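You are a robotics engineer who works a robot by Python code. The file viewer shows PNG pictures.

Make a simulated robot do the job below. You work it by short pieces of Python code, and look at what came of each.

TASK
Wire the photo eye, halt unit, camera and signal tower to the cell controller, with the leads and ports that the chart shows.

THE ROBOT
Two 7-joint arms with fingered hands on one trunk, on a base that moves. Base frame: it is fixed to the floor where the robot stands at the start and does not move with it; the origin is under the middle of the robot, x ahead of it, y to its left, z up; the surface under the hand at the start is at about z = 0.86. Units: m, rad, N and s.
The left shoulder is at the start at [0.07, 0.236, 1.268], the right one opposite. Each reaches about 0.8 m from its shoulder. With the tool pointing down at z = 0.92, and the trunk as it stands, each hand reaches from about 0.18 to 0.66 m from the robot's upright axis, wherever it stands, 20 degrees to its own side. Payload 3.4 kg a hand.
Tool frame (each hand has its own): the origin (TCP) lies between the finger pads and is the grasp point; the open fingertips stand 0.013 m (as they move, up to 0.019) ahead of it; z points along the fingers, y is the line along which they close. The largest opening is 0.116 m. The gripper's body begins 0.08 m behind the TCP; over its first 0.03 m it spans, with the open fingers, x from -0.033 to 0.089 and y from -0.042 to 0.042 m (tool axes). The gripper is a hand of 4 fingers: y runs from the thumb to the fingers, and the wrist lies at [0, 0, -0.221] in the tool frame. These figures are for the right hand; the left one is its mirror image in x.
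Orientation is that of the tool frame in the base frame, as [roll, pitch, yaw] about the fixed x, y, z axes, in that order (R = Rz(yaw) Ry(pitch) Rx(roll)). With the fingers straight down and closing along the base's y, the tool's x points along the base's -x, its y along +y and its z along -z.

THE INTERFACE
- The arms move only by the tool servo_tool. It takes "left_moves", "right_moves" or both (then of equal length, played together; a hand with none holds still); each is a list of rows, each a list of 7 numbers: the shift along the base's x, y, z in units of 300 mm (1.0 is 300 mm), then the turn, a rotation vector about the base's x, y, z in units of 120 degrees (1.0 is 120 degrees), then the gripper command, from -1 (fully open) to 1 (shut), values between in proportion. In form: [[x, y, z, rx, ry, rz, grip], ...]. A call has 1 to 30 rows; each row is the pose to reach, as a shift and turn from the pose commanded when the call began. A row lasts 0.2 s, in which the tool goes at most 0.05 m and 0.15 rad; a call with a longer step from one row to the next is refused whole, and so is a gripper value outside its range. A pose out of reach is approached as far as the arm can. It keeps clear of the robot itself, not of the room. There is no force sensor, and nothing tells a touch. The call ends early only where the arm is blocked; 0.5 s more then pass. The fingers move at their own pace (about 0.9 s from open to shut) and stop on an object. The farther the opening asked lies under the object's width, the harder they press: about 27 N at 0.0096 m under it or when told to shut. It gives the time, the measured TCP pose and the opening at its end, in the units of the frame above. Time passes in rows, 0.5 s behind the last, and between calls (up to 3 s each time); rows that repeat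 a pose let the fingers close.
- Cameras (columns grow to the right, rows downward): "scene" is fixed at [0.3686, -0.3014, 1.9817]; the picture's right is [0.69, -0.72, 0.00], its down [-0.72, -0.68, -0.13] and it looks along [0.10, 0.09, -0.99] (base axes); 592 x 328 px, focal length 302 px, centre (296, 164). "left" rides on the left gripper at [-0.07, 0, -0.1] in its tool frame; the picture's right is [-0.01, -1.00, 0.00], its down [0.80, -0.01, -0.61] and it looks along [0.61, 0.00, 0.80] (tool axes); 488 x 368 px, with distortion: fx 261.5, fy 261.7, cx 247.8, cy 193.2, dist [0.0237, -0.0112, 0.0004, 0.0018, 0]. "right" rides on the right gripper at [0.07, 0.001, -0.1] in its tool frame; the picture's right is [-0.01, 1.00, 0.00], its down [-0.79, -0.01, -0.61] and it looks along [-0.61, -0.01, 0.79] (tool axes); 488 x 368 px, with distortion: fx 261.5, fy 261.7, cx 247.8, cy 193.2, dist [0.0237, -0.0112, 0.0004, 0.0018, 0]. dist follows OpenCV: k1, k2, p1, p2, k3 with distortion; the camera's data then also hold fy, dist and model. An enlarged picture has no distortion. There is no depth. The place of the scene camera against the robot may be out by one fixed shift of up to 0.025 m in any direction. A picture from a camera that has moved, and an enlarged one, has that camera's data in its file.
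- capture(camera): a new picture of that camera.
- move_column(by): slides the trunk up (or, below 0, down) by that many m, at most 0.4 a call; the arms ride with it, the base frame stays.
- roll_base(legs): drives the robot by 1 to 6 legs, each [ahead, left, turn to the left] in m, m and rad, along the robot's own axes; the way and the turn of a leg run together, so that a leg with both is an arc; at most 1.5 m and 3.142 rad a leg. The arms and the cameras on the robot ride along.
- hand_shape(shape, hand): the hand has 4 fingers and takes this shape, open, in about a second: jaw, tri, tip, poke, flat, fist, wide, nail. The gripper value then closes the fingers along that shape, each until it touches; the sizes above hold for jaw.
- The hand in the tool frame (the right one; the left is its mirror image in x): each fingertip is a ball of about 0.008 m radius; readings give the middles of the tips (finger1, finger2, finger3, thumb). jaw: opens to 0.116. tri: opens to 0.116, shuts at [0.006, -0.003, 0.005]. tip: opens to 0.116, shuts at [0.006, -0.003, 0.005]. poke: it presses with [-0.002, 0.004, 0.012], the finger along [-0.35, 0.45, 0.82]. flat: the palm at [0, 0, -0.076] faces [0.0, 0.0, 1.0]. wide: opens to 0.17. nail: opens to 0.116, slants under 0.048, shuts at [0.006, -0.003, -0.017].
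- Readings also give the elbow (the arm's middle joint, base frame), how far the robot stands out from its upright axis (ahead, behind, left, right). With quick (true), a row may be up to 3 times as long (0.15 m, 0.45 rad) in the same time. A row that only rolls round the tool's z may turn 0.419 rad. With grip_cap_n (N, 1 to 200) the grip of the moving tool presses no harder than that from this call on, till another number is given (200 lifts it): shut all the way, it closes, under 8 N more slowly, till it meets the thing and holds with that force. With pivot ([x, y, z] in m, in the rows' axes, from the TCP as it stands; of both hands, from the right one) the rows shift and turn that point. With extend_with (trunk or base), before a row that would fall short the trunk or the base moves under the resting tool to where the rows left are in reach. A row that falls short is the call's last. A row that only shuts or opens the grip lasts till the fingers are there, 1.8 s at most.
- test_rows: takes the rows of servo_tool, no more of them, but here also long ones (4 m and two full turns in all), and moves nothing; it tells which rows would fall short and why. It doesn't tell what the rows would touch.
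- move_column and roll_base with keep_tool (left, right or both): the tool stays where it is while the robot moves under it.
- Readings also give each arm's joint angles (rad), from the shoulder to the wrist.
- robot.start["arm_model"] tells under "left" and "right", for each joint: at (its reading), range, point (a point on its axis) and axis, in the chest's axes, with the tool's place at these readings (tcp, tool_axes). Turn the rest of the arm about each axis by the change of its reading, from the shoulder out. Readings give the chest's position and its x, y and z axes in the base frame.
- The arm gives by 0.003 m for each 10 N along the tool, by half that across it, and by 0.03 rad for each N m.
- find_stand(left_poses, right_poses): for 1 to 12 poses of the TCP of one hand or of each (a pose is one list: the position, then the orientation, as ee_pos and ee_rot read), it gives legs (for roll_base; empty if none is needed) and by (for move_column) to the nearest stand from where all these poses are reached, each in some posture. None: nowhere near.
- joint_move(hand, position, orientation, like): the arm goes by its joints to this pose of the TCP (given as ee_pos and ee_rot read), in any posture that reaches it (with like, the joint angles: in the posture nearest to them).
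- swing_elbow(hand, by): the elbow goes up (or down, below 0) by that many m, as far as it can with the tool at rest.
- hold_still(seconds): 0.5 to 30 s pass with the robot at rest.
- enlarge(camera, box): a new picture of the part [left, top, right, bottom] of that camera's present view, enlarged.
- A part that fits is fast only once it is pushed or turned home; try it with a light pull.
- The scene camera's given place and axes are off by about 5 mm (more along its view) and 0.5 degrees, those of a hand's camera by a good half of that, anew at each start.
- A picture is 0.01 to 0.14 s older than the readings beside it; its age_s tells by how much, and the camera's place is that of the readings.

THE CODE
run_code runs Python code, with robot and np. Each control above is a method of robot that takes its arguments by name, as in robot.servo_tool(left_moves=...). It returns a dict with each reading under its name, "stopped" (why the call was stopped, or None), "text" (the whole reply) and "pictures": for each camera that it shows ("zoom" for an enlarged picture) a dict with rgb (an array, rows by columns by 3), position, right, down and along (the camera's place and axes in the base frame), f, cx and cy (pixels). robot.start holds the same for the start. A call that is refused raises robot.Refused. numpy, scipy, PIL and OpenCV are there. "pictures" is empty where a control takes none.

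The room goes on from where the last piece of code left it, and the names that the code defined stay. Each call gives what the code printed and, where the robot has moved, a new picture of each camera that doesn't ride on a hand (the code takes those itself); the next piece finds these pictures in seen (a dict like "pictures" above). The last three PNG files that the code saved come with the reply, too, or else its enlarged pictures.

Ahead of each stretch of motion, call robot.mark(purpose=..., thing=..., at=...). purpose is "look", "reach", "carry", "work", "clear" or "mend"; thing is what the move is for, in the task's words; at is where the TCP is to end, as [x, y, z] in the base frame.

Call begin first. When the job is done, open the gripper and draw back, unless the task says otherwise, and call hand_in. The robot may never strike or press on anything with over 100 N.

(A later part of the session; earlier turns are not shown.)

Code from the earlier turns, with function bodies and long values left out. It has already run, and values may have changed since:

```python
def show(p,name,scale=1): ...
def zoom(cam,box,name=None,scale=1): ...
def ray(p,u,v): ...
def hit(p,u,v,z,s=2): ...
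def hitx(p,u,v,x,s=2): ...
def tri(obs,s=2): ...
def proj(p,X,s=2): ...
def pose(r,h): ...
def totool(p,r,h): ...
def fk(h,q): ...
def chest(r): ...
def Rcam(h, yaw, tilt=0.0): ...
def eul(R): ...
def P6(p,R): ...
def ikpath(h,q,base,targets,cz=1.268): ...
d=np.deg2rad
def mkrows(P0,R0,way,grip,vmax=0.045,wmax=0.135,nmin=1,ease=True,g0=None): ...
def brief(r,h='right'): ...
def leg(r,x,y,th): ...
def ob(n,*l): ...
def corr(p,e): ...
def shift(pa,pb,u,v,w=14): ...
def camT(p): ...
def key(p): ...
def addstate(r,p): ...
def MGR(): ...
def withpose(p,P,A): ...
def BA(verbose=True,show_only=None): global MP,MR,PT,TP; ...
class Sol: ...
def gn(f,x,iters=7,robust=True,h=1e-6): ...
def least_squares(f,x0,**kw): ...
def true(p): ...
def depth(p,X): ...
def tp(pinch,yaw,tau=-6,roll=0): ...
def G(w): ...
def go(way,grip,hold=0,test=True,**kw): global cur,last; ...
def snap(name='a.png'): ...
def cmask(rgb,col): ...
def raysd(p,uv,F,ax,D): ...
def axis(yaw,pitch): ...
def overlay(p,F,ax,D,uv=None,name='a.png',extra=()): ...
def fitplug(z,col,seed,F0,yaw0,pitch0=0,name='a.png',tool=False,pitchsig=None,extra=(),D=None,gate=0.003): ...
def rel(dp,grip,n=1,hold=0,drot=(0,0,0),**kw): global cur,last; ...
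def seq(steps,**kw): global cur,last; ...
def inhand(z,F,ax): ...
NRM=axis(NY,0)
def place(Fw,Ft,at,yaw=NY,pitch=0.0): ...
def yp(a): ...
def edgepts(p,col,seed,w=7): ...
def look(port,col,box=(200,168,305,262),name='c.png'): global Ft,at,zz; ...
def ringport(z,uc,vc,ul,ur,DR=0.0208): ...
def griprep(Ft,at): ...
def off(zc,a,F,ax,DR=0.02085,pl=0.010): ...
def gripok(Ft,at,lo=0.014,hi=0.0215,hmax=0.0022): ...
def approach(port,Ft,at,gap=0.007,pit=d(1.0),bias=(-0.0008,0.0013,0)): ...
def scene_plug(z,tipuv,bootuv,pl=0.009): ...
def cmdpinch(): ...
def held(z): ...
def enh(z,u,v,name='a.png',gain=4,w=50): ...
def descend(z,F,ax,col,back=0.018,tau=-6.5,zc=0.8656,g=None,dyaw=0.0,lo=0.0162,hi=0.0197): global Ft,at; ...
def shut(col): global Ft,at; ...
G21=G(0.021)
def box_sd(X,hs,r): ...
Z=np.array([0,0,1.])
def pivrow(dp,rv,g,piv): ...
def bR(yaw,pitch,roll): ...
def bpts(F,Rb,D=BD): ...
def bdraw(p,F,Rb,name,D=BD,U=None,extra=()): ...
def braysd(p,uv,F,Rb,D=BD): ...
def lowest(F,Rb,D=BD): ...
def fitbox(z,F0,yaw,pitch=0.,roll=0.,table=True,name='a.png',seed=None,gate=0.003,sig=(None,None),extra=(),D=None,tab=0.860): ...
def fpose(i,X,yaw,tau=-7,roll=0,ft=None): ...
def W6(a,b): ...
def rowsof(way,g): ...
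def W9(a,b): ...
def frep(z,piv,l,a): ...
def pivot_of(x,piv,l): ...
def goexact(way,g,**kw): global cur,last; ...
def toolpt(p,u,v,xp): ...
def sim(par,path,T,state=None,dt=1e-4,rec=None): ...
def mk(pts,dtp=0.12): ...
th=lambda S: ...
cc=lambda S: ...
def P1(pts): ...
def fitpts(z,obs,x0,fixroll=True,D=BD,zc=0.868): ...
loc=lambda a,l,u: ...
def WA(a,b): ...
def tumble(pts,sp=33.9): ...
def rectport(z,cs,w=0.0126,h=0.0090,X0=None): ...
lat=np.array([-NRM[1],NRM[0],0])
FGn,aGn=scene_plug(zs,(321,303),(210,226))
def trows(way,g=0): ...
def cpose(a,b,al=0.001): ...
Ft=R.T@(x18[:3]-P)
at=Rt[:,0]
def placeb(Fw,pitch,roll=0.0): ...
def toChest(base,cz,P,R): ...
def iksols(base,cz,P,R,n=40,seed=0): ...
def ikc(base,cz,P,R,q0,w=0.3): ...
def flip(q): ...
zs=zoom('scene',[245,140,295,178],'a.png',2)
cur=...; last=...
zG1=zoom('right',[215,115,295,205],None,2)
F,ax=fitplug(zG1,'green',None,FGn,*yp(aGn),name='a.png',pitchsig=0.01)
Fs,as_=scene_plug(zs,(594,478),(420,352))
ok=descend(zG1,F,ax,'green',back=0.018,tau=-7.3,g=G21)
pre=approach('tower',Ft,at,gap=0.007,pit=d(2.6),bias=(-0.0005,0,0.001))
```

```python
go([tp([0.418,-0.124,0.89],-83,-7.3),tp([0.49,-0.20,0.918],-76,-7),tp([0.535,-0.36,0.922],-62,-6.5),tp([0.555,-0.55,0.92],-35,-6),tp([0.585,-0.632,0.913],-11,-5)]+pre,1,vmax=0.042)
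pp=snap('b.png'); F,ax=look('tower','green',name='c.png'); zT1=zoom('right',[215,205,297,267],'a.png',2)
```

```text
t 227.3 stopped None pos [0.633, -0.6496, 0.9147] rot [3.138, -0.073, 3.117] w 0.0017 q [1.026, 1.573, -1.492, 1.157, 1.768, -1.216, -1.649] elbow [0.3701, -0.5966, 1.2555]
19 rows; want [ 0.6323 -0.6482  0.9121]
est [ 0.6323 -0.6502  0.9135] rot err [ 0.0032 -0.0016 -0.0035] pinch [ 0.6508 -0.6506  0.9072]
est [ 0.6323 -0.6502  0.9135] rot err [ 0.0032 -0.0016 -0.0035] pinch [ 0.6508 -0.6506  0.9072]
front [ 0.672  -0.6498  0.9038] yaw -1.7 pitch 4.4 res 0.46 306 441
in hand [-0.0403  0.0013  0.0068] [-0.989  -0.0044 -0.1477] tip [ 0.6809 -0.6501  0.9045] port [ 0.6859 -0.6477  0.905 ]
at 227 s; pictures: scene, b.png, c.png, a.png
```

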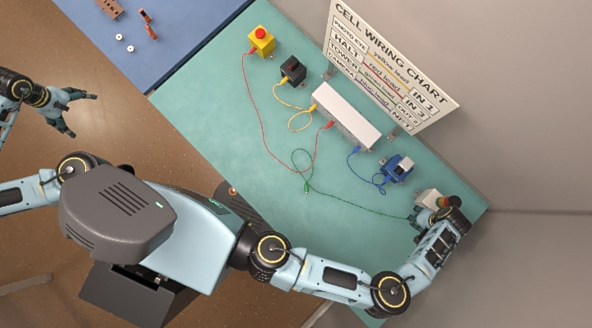

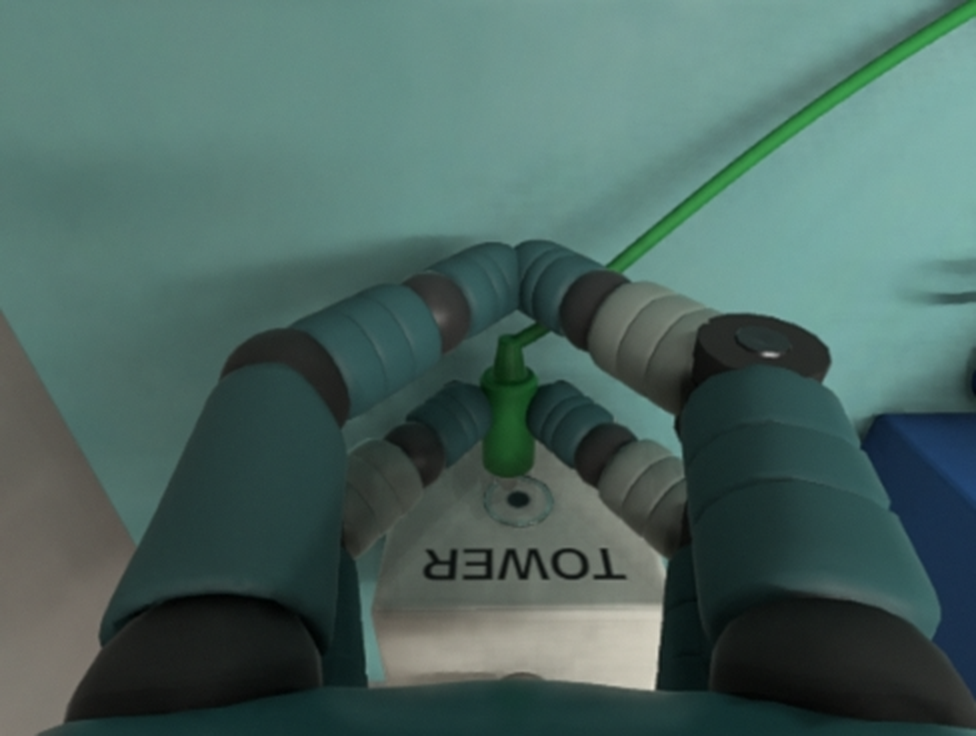

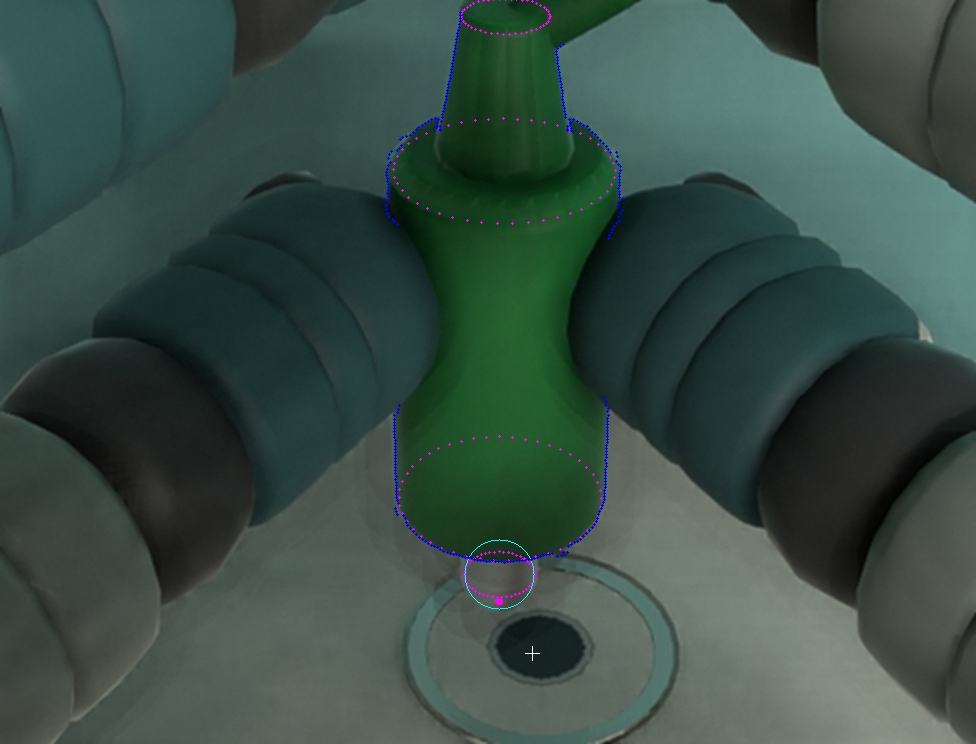

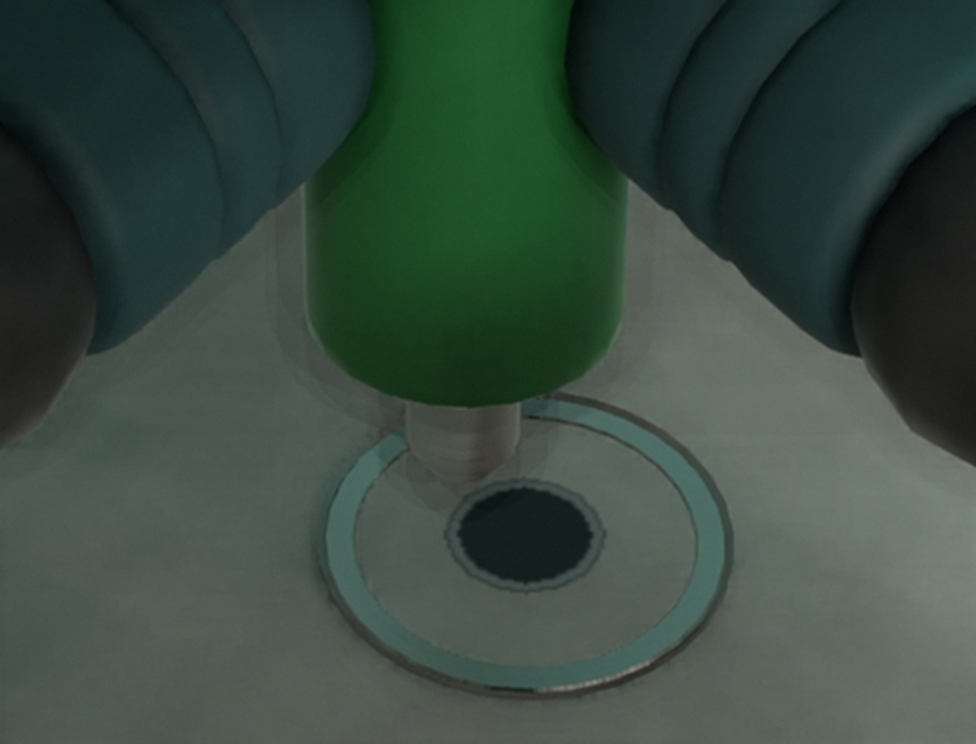

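```python
print(last['right_fingertips'])
robot.mark(purpose='work',thing='green plug into the signal tower port',at=[0.649,-0.647,0.912])
seq([(NRM*0.002+lat*0.0021-Z*0.0005,1),(NRM*0.0045+lat*0.0021-Z*0.0005,1)])
pp=snap(None); zT2=zoom('right',[215,205,297,267],'a.png',2); print(last['right_fingertips'])
```

```text
[[0.0195, 0.0069, 0.0042], [-0.0182, 0.0133, 0.0029], [-0.02, -0.0103, 0.0033], [0.0191, -0.0016, 0.0028]]
t 228.2 stopped None pos [0.639, -0.648, 0.9137] rot [3.138, -0.071, 3.115] w 0.0017 q [1.028, 1.55, -1.485, 1.138, 1.761, -1.225, -1.646] elbow [0.377, -0.5907, 1.2535]
est [ 0.638  -0.6476  0.9132] rot err [ 0.0045 -0.0018 -0.0041] pinch [ 0.6565 -0.6481  0.9068]
[[0.0195, 0.0069, 0.0042], [-0.0182, 0.0133, 0.0029], [-0.02, -0.0103, 0.0033], [0.0191, -0.0016, 0.0028]]
at 228 s; pictures: scene, a.png
```

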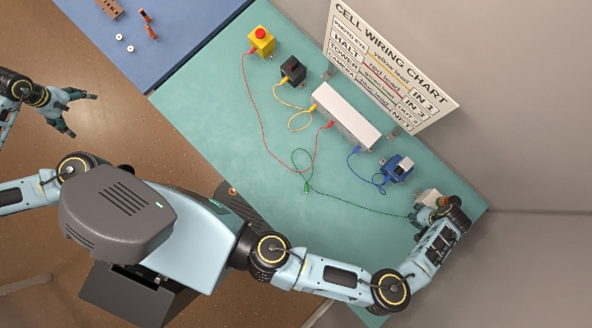

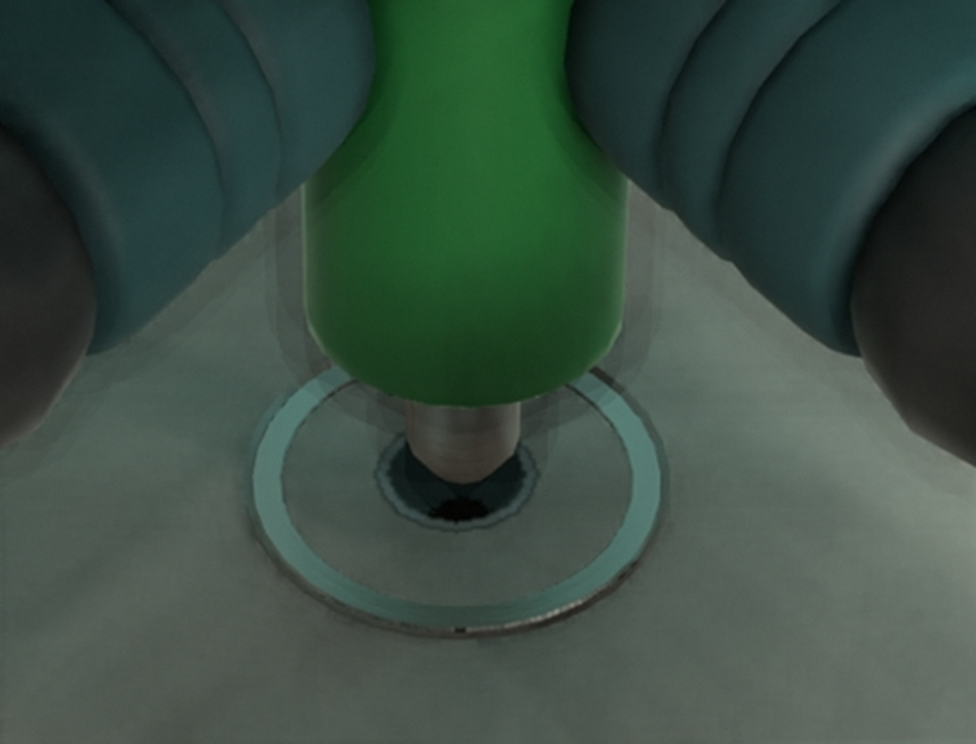

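```python
seq([(NRM*0.0005-Z*0.001,1),(NRM*0.0025-Z*0.0011,1)])
pp=snap(None); zT3=zoom('right',[215,205,297,267],'a.png',2)
```

```text
t 228.9 stopped None pos [0.6398, -0.6469, 0.9101] rot [3.138, -0.071, 3.115] w 0.0017 q [1.026, 1.538, -1.485, 1.124, 1.761, -1.223, -1.648] elbow [0.3772, -0.592, 1.2503]
est [ 0.6399 -0.6463  0.9107] rot err [ 0.0025 -0.0027 -0.0044] pinch [ 0.6585 -0.6467  0.9044]
at 229 s; pictures: scene, a.png
```

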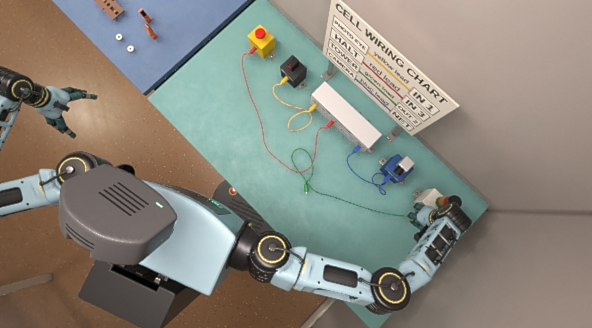

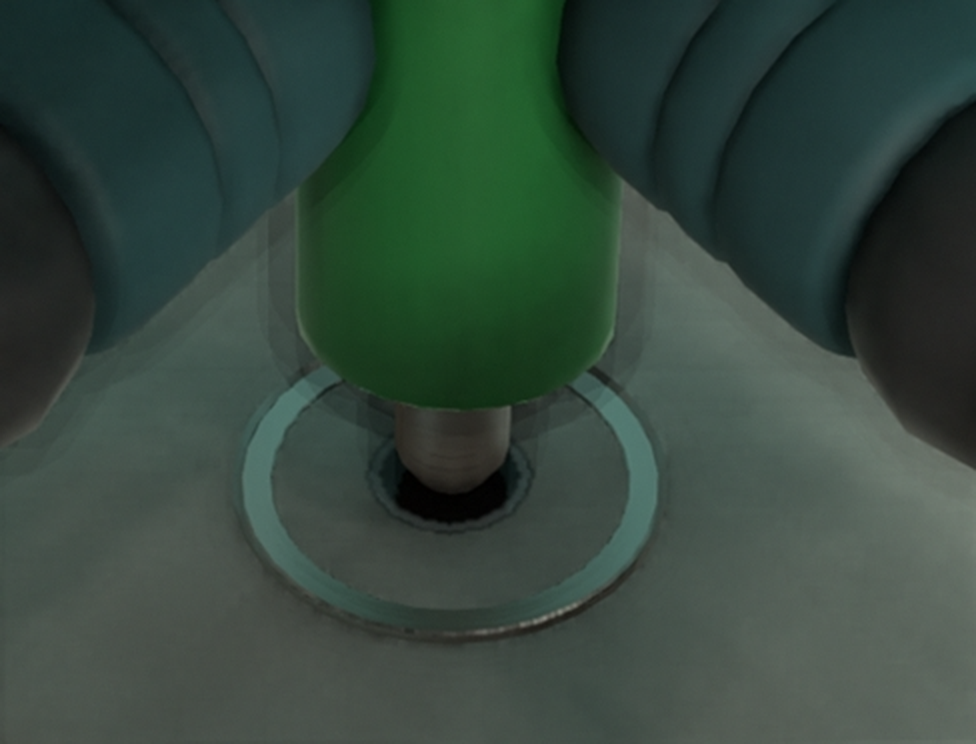

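```python
seq([(NRM*0.0004+Z*0.0011-lat*0.0003,1),(NRM*0.003+Z*0.0011-lat*0.0004,1)])
pp=snap(None); zT4=zoom('right',[215,205,297,267],'a.png',2); print('lag',(cur[0]-np.array(last['right_ee_pos']))*1000)
```

```text
t 229.8 stopped None pos [0.6414, -0.6469, 0.9126] rot [3.138, -0.071, 3.115] w 0.0017 q [1.028, 1.529, -1.482, 1.108, 1.761, -1.229, -1.653] elbow [0.3831, -0.5885, 1.251]
est [ 0.6413 -0.647   0.9121] rot err [ 0.0032 -0.002  -0.0059] pinch [ 0.6599 -0.6475  0.9058]
lag [ 0.9111  0.203  -1.0332]
at 230 s; pictures: scene, a.png
```

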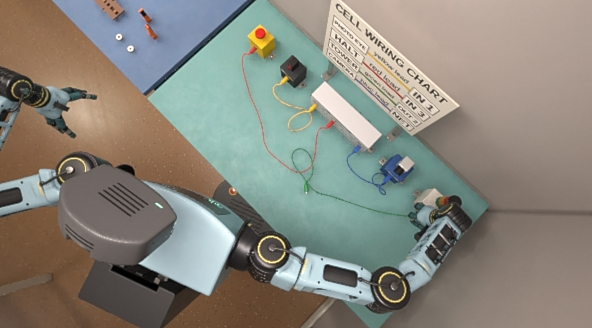

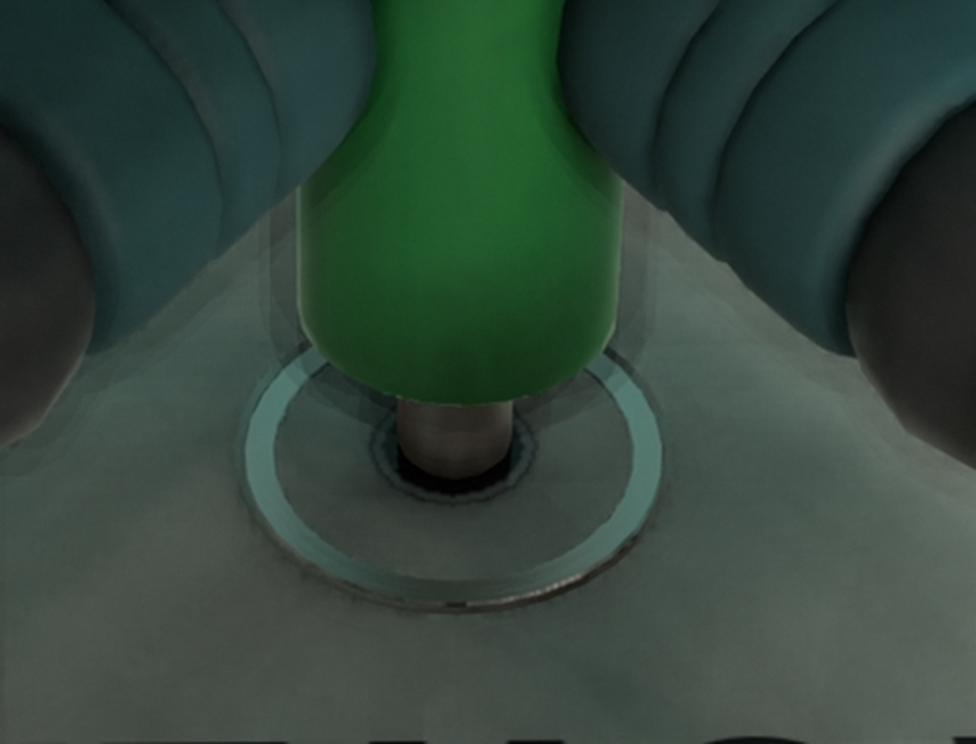

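```python
seq([(NRM*0.003+Z*0.0003,1),(NRM*0.006+Z*0.0003,1),(NRM*0.009+Z*0.0002,1)])
pp=snap('b.png'); zT5=zoom('right',[215,200,297,262],'a.png',2); print('lag',(cur[0]-np.array(last['right_ee_pos']))*1000)
zs4=zoom('scene',[410,180,480,235],'c.png',2)
```

```text
t 230.8 stopped None pos [0.6457, -0.6484, 0.9118] rot [3.14, -0.074, 3.116] w 0.0017 q [1.033, 1.496, -1.475, 1.059, 1.756, -1.246, -1.669] elbow [0.3872, -0.5855, 1.2446]
est [ 0.6458 -0.648   0.9126] rot err [ 0.0021  0.0004 -0.0053] pinch [ 0.6644 -0.6485  0.9062]
lag [ 5.6088  1.4988 -0.0332]
at 231 s; pictures: scene, b.png, a.png, c.png
```

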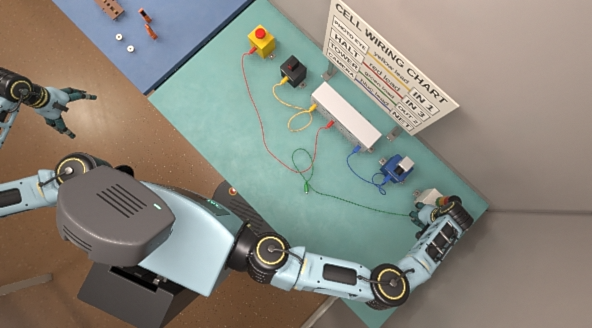

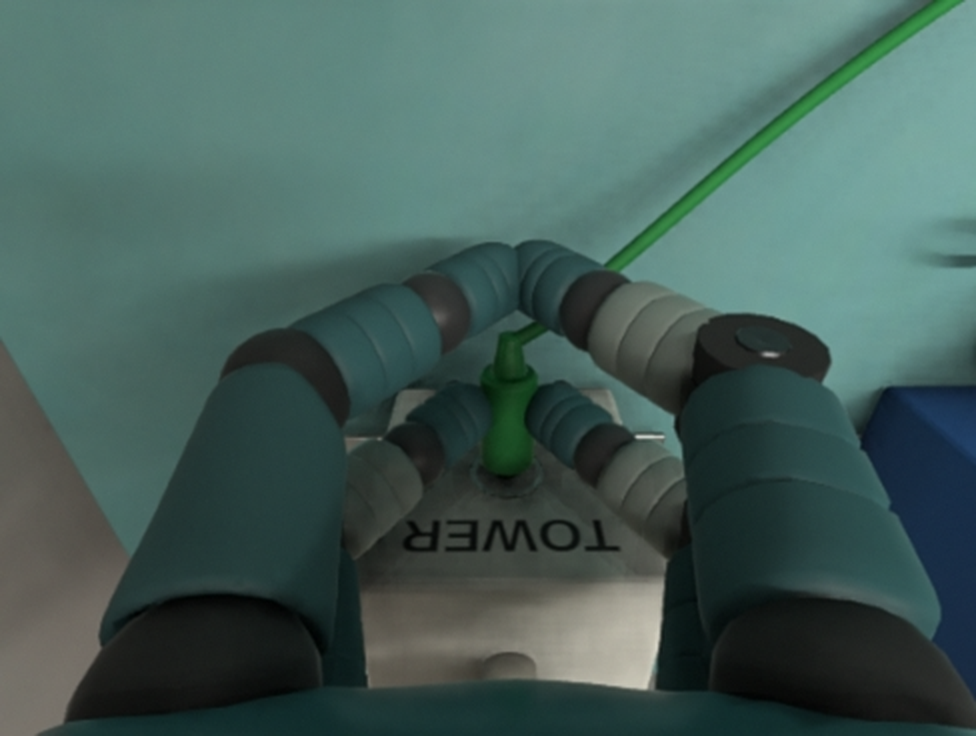

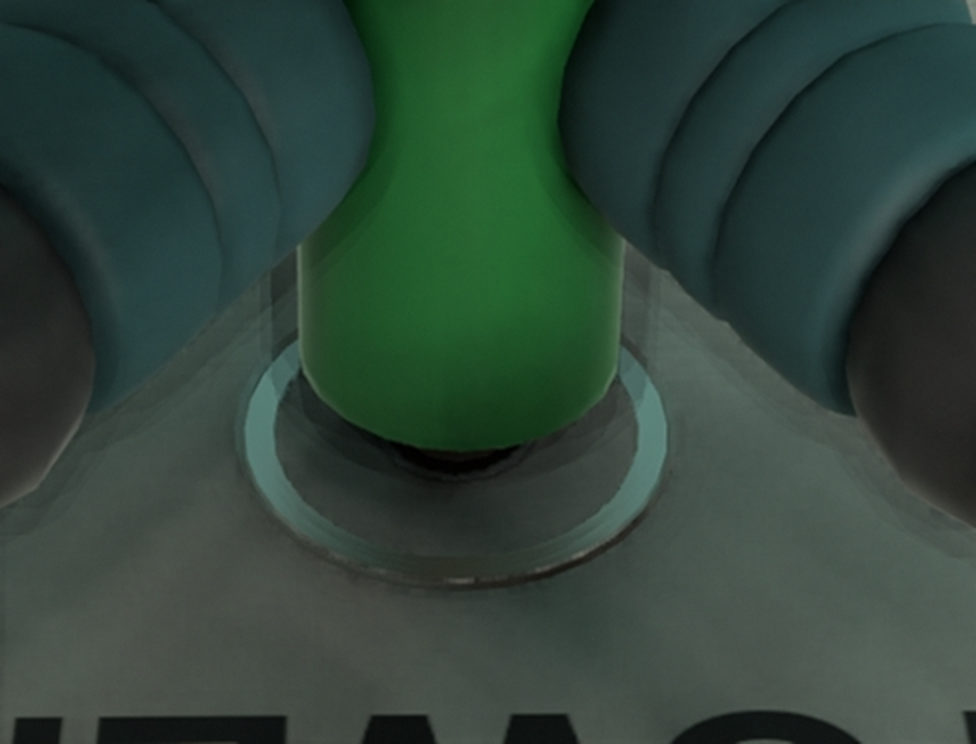

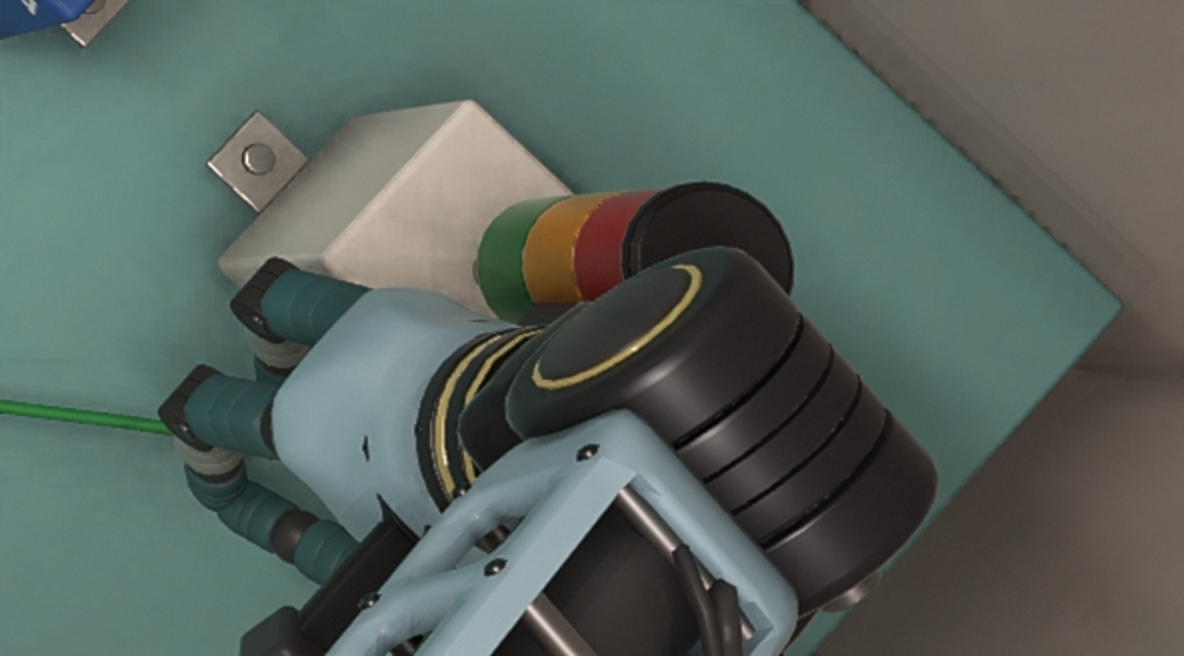

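```python
import inspect
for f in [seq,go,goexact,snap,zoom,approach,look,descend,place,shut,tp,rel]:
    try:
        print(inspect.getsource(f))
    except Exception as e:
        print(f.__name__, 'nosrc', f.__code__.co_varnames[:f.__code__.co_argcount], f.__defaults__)
print(cur[0], last['right_ee_pos'] if 'right_ee_pos' in last else list(last.keys()))
snap(None)
z=zoom('right',[215,200,297,262],'t0',2)
```

```text
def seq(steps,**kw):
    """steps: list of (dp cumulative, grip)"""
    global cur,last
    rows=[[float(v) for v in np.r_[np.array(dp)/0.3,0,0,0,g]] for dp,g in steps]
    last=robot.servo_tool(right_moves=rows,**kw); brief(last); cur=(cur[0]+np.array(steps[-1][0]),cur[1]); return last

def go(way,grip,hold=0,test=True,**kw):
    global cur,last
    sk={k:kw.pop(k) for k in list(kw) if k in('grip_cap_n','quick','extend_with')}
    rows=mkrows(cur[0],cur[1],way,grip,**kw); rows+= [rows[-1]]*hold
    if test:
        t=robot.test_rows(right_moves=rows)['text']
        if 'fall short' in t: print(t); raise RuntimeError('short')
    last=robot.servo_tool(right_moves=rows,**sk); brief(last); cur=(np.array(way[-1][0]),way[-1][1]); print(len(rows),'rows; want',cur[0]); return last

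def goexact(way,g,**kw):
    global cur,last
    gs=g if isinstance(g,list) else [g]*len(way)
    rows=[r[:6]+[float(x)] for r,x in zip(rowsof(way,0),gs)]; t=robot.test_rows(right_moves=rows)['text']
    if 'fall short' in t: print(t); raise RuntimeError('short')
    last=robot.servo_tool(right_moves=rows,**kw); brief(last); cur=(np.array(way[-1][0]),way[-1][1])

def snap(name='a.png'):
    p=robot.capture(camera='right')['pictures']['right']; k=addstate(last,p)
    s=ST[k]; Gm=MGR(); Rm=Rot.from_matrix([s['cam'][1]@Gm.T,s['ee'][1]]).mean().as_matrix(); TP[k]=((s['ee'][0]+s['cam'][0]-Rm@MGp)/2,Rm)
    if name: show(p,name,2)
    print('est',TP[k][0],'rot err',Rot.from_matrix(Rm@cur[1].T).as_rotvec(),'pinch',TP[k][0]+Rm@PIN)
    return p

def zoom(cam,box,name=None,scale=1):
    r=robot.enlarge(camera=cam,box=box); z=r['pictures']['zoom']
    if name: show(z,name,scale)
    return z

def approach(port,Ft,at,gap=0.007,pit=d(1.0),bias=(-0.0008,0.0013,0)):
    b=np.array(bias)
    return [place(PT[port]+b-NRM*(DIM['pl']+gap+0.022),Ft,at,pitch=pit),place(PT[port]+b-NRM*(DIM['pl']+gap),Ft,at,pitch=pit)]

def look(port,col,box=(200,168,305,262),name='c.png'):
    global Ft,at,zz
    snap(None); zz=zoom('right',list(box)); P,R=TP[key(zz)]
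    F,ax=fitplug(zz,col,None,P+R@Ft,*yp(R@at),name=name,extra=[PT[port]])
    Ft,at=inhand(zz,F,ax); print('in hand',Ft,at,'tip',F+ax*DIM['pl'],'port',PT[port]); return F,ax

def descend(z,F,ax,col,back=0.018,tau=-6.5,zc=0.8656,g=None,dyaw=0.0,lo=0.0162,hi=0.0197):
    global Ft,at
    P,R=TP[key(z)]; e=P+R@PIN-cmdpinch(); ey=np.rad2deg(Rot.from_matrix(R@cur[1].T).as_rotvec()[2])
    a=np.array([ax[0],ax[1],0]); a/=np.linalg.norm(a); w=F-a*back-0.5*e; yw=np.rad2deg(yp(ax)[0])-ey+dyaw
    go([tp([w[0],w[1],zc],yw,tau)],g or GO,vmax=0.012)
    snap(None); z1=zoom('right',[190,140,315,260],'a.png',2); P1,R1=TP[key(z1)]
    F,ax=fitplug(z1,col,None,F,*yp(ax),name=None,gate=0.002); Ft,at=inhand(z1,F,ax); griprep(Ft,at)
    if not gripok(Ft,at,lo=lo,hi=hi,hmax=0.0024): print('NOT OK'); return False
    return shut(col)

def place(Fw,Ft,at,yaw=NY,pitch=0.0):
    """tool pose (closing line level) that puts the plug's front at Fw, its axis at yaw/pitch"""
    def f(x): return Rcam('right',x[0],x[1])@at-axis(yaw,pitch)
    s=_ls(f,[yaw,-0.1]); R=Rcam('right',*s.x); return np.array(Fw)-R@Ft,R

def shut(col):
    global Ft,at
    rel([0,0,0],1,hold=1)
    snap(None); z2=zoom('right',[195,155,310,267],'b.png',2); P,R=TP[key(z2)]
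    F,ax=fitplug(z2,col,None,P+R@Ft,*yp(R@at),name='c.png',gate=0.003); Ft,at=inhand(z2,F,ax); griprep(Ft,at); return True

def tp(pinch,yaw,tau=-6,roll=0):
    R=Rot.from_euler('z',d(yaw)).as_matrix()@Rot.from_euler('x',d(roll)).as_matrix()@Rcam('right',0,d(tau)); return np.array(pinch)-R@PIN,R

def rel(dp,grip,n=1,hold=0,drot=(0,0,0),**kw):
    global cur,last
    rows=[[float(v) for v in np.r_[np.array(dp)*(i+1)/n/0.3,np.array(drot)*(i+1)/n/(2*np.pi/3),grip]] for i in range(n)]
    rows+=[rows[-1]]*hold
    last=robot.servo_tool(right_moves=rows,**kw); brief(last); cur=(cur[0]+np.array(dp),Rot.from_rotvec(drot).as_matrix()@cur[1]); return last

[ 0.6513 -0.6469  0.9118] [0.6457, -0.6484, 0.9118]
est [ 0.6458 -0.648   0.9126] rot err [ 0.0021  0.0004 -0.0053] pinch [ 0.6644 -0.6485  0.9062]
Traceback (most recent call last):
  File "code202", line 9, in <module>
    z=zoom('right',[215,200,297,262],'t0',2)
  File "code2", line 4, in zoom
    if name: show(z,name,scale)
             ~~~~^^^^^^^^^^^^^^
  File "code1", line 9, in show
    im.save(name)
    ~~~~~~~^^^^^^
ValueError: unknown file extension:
at 231 s; pictures: 746_zoom.png
```

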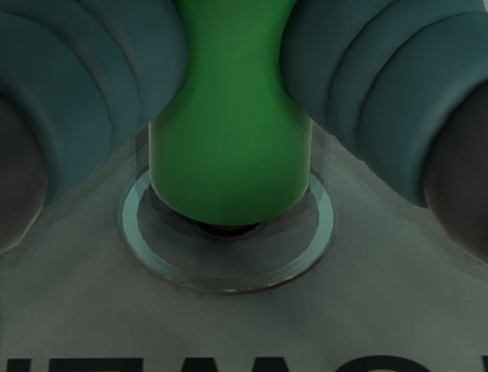

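```python
robot.mark(purpose='work',thing='green plug into the signal tower port',at=[0.652,-0.648,0.912])
up=np.array([0,0,1.])
seq([(NRM*0.003+up*0.0002,1),(NRM*0.006+up*0.0004,1),(NRM*0.0085+up*0.0005,1)])
snap(None)
z=zoom('right',[215,200,297,262],'t0.png',2)
print('lag',cur[0]-np.array(last['right_ee_pos']))
```

```text
t 231.8 stopped None pos [0.6515, -0.6486, 0.913] rot [-3.141, -0.078, 3.113] w 0.0017 q [1.042, 1.464, -1.466, 1.012, 1.749, -1.267, -1.682] elbow [0.3955, -0.5806, 1.2393]
est [ 0.651  -0.6482  0.913 ] rot err [ 0.0003  0.0047 -0.0059] pinch [ 0.6696 -0.6488  0.9066]
lag [ 0.0083  0.0015 -0.0007]
at 232 s; pictures: scene, t0.png
```

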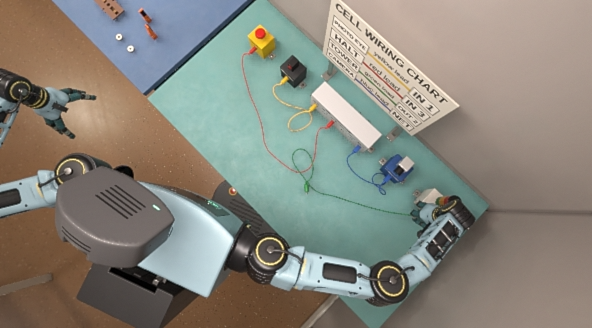

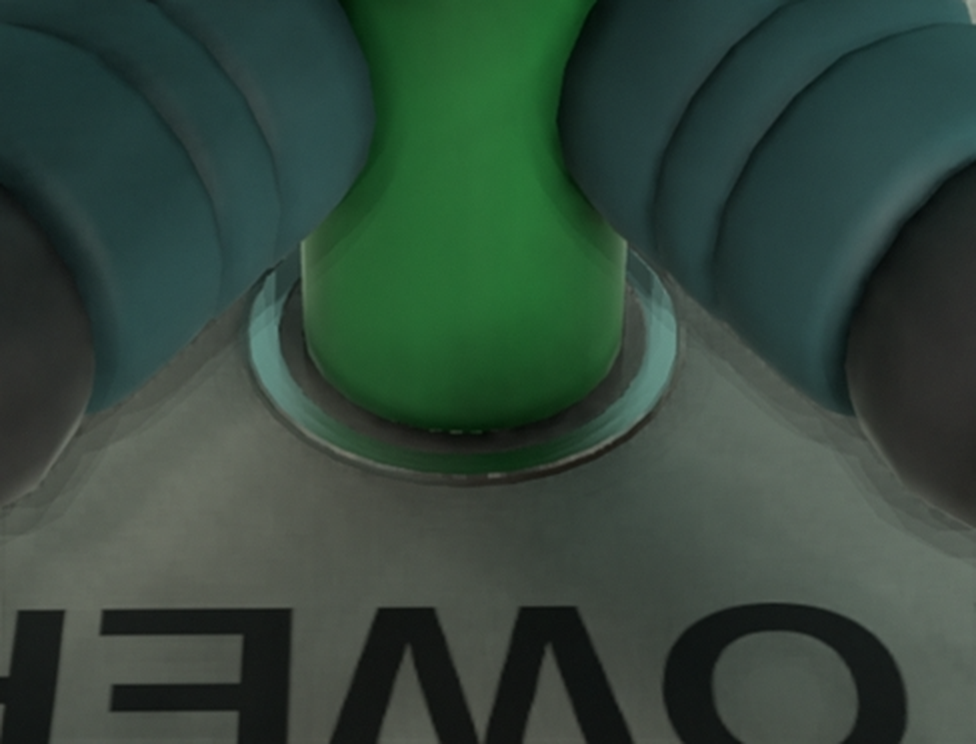

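```python
seq([(-NRM*0.004,1),(-NRM*0.008,1),(-NRM*0.0108,1)])
snap(None)
z=zoom('right',[215,200,297,262],'t0.png',2)
print('lag',cur[0]-np.array(last['right_ee_pos']))
```

```text
t 233.0 stopped None pos [0.6517, -0.6471, 0.9155] rot [3.139, -0.062, 3.117] w 0.0013 q [1.037, 1.503, -1.461, 1.07, 1.749, -1.246, -1.663] elbow [0.3887, -0.5889, 1.2478]
est [ 0.6523 -0.6466  0.9152] rot err [ 0.0012 -0.0121 -0.0027] pinch [ 0.6709 -0.647   0.909 ]
lag [-0.0027  0.0003 -0.0032]
at 233 s; pictures: scene, t0.png
```

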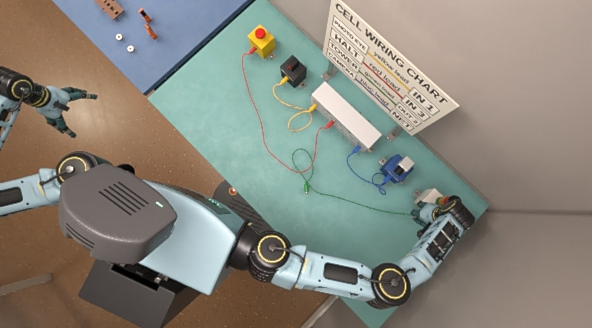

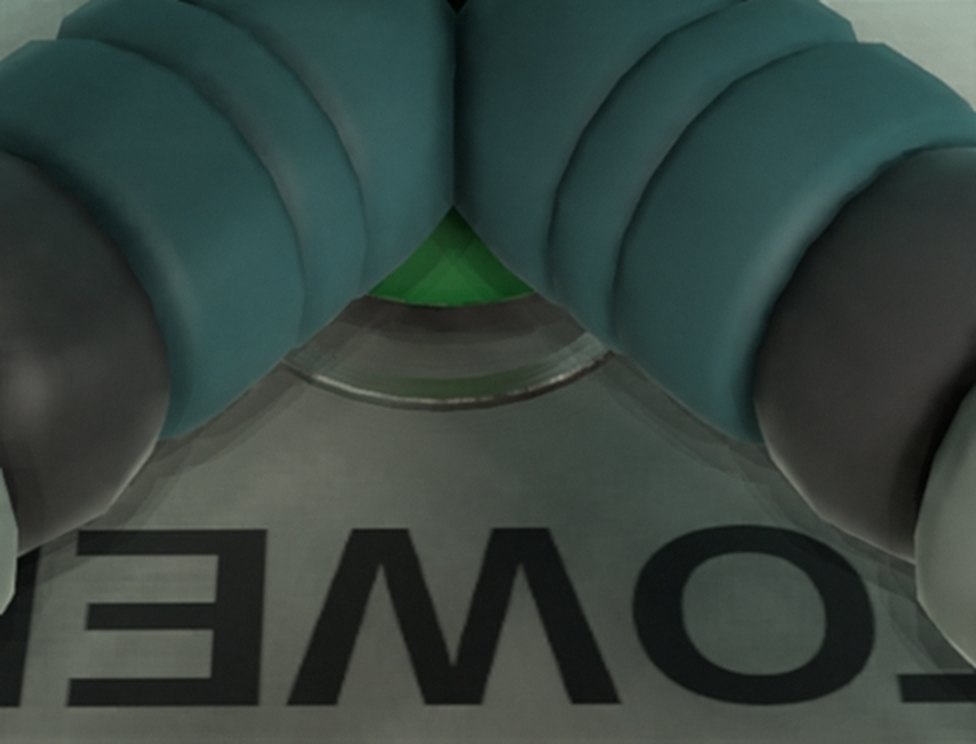

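```python
robot.mark(purpose='mend',thing='green plug in the signal tower port',at=[0.647,-0.648,0.910])
print(cmdpinch())
seq([(np.array([-0.0005,-0.0006,0.001]),G21),(np.array([-0.0015,-0.0012,0.0]),G21),(np.array([-0.0022,-0.0012,-0.0022]),G21)])
snap(None)
z=zoom('right',[195,170,310,262],'t0.png',2)
z2=zoom('right',[215,200,297,262],'t1.png',2)
print('lag',cur[0]-np.array(last['right_ee_pos']))
```

```text
[ 0.6676 -0.6473  0.9059]
t 234.0 stopped None pos [0.6471, -0.6502, 0.9091] rot [3.141, -0.075, 3.122] w 0.0226 q [1.023, 1.497, -1.468, 1.059, 1.758, -1.241, -1.677] elbow [0.3869, -0.5855, 1.245]
est [ 0.6468 -0.6492  0.9086] rot err [0.0017 0.0018 0.0022] pinch [ 0.6654 -0.6496  0.9022]
lag [-0.0003  0.0022  0.001 ]
at 234 s; pictures: scene, t0.png, t1.png
```

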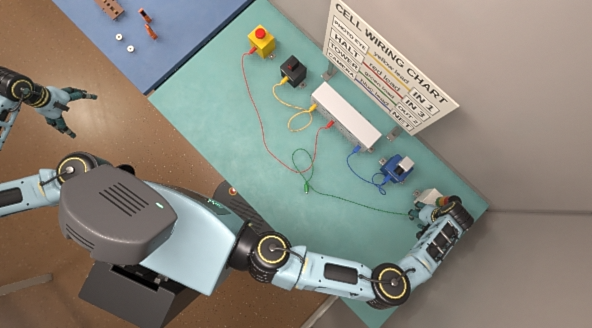

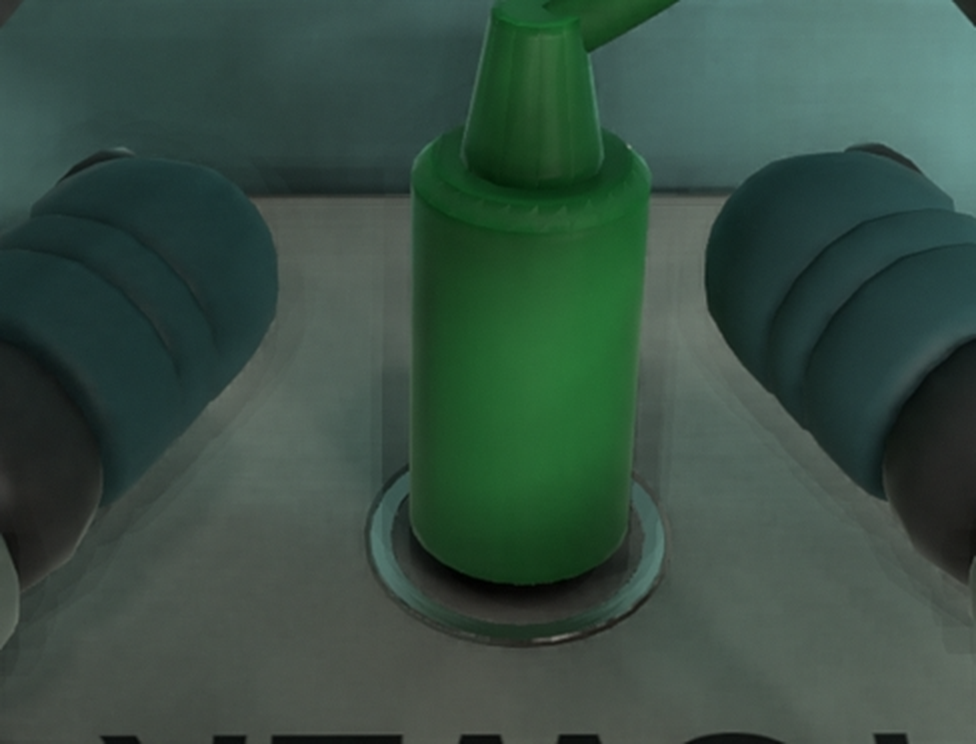

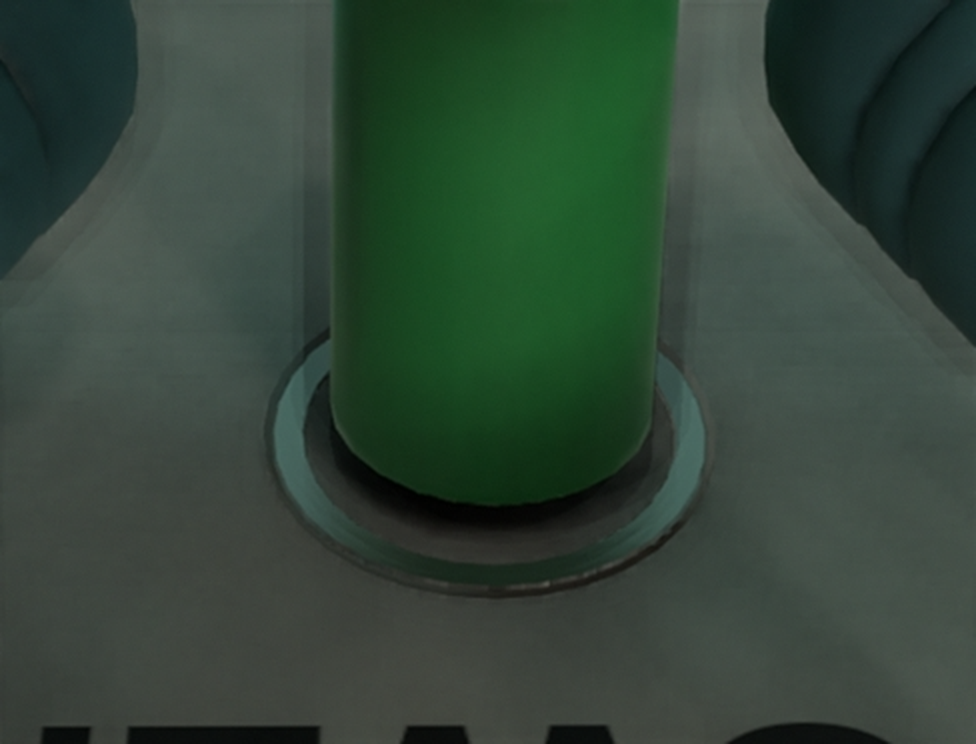

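```python
seq([(np.array([0,0.0012,0.0003]),G21),(np.array([0,0.0012,0.0003]),1),(np.array([0,0.0012,0.0003]),1)])
snap(None)
z2=zoom('right',[215,200,297,262],'t1.png',2)
z=zoom('right',[195,170,310,262],'t0.png',2)
print('lag',cur[0]-np.array(last['right_ee_pos']))
```

```text
t 235.8 stopped None pos [0.6464, -0.6472, 0.9119] rot [3.141, -0.075, 3.12] w 0.0037 q [1.025, 1.504, -1.468, 1.073, 1.754, -1.243, -1.667] elbow [0.3854, -0.5875, 1.2476]
est [ 0.646  -0.6473  0.9109] rot err [ 0.0006  0.0012 -0.0008] pinch [ 0.6646 -0.6477  0.9045]
lag [ 0.0004  0.0004 -0.0015]
at 236 s; pictures: scene, t1.png, t0.png
```

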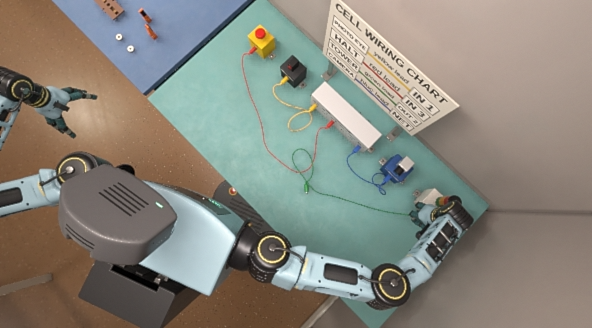

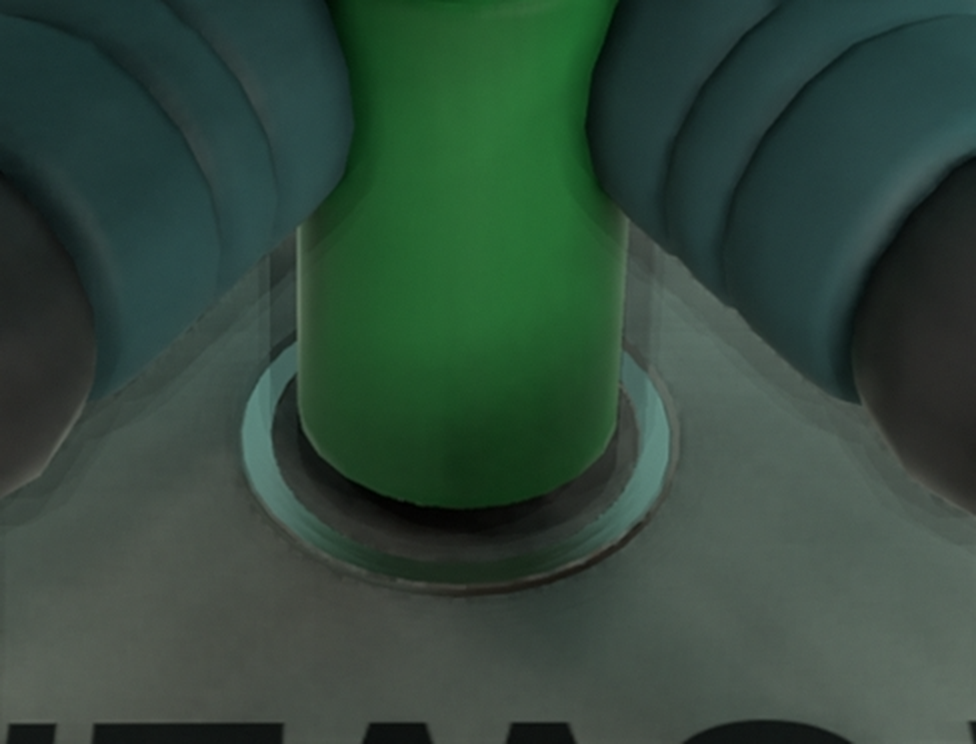

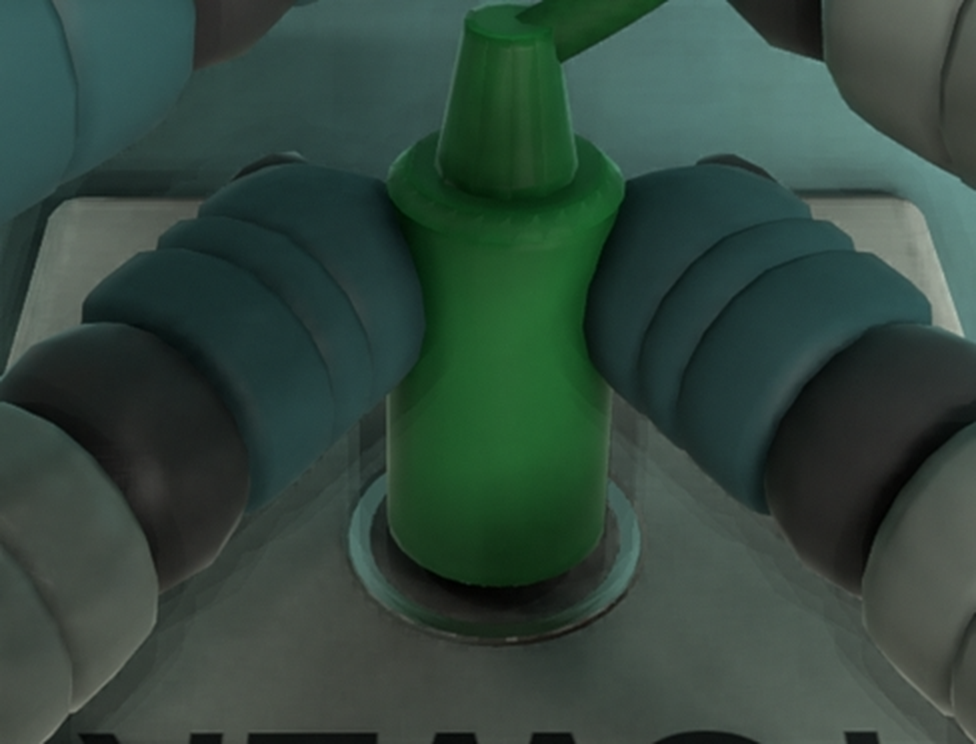

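```python
robot.mark(purpose='work',thing='green plug into the signal tower port',at=[0.650,-0.648,0.911])
seq([(NRM*0.004,1),(NRM*0.008+up*0.0002,1),(NRM*0.0120+up*0.0003,1)])
snap(None)
z=zoom('right',[215,200,297,262],'t0.png',2)
print('lag',cur[0]-np.array(last['right_ee_pos']))
```

```text
t 236.9 stopped None pos [0.649, -0.6481, 0.9126] rot [3.14, -0.085, 3.119] w 0.0037 q [1.031, 1.459, -1.457, 1.005, 1.747, -1.269, -1.689] elbow [0.3949, -0.5789, 1.2429]
est [ 0.649  -0.6483  0.9119] rot err [ 0.0012  0.0112 -0.0006] pinch [ 0.6675 -0.6487  0.9053]
lag [ 0.0098  0.001  -0.0019]
at 237 s; pictures: scene, t0.png
```

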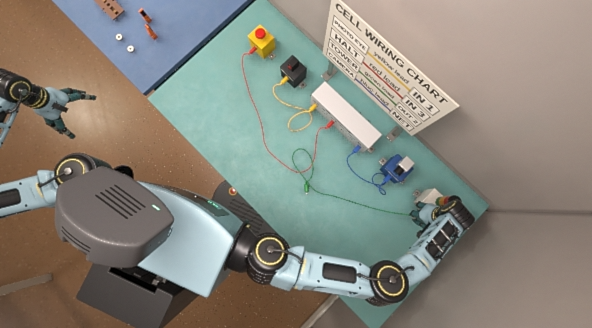

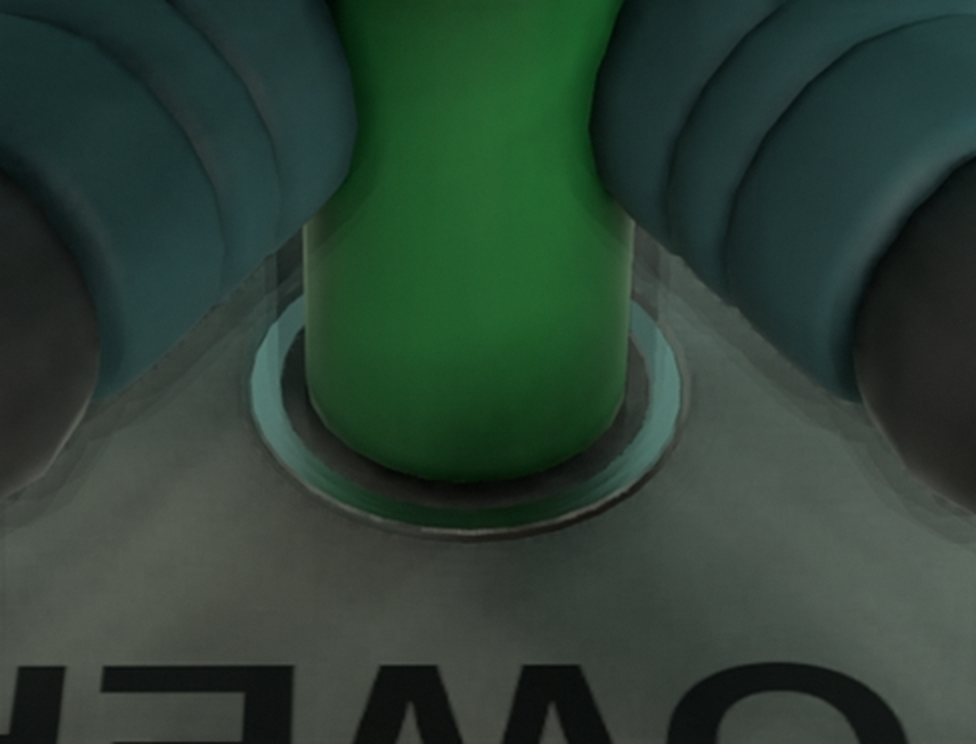

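```python
seq([(NRM*0.002+up*0.0004,1)])
snap(None)
z=zoom('right',[215,200,297,262],'t0.png',2)
print('lag',cur[0]-np.array(last['right_ee_pos']))
```

```text
t 237.6 stopped None pos [0.652, -0.648, 0.9128] rot [-3.141, -0.085, 3.119] w 0.0037 q [1.033, 1.452, -1.456, 0.993, 1.745, -1.276, -1.693] elbow [0.3964, -0.5803, 1.2401]
est [ 0.6508 -0.6483  0.913 ] rot err [0.     0.0112 0.0003] pinch [ 0.6693 -0.6487  0.9064]
lag [ 0.0088  0.0008 -0.0017]
at 238 s; pictures: scene, t0.png
```

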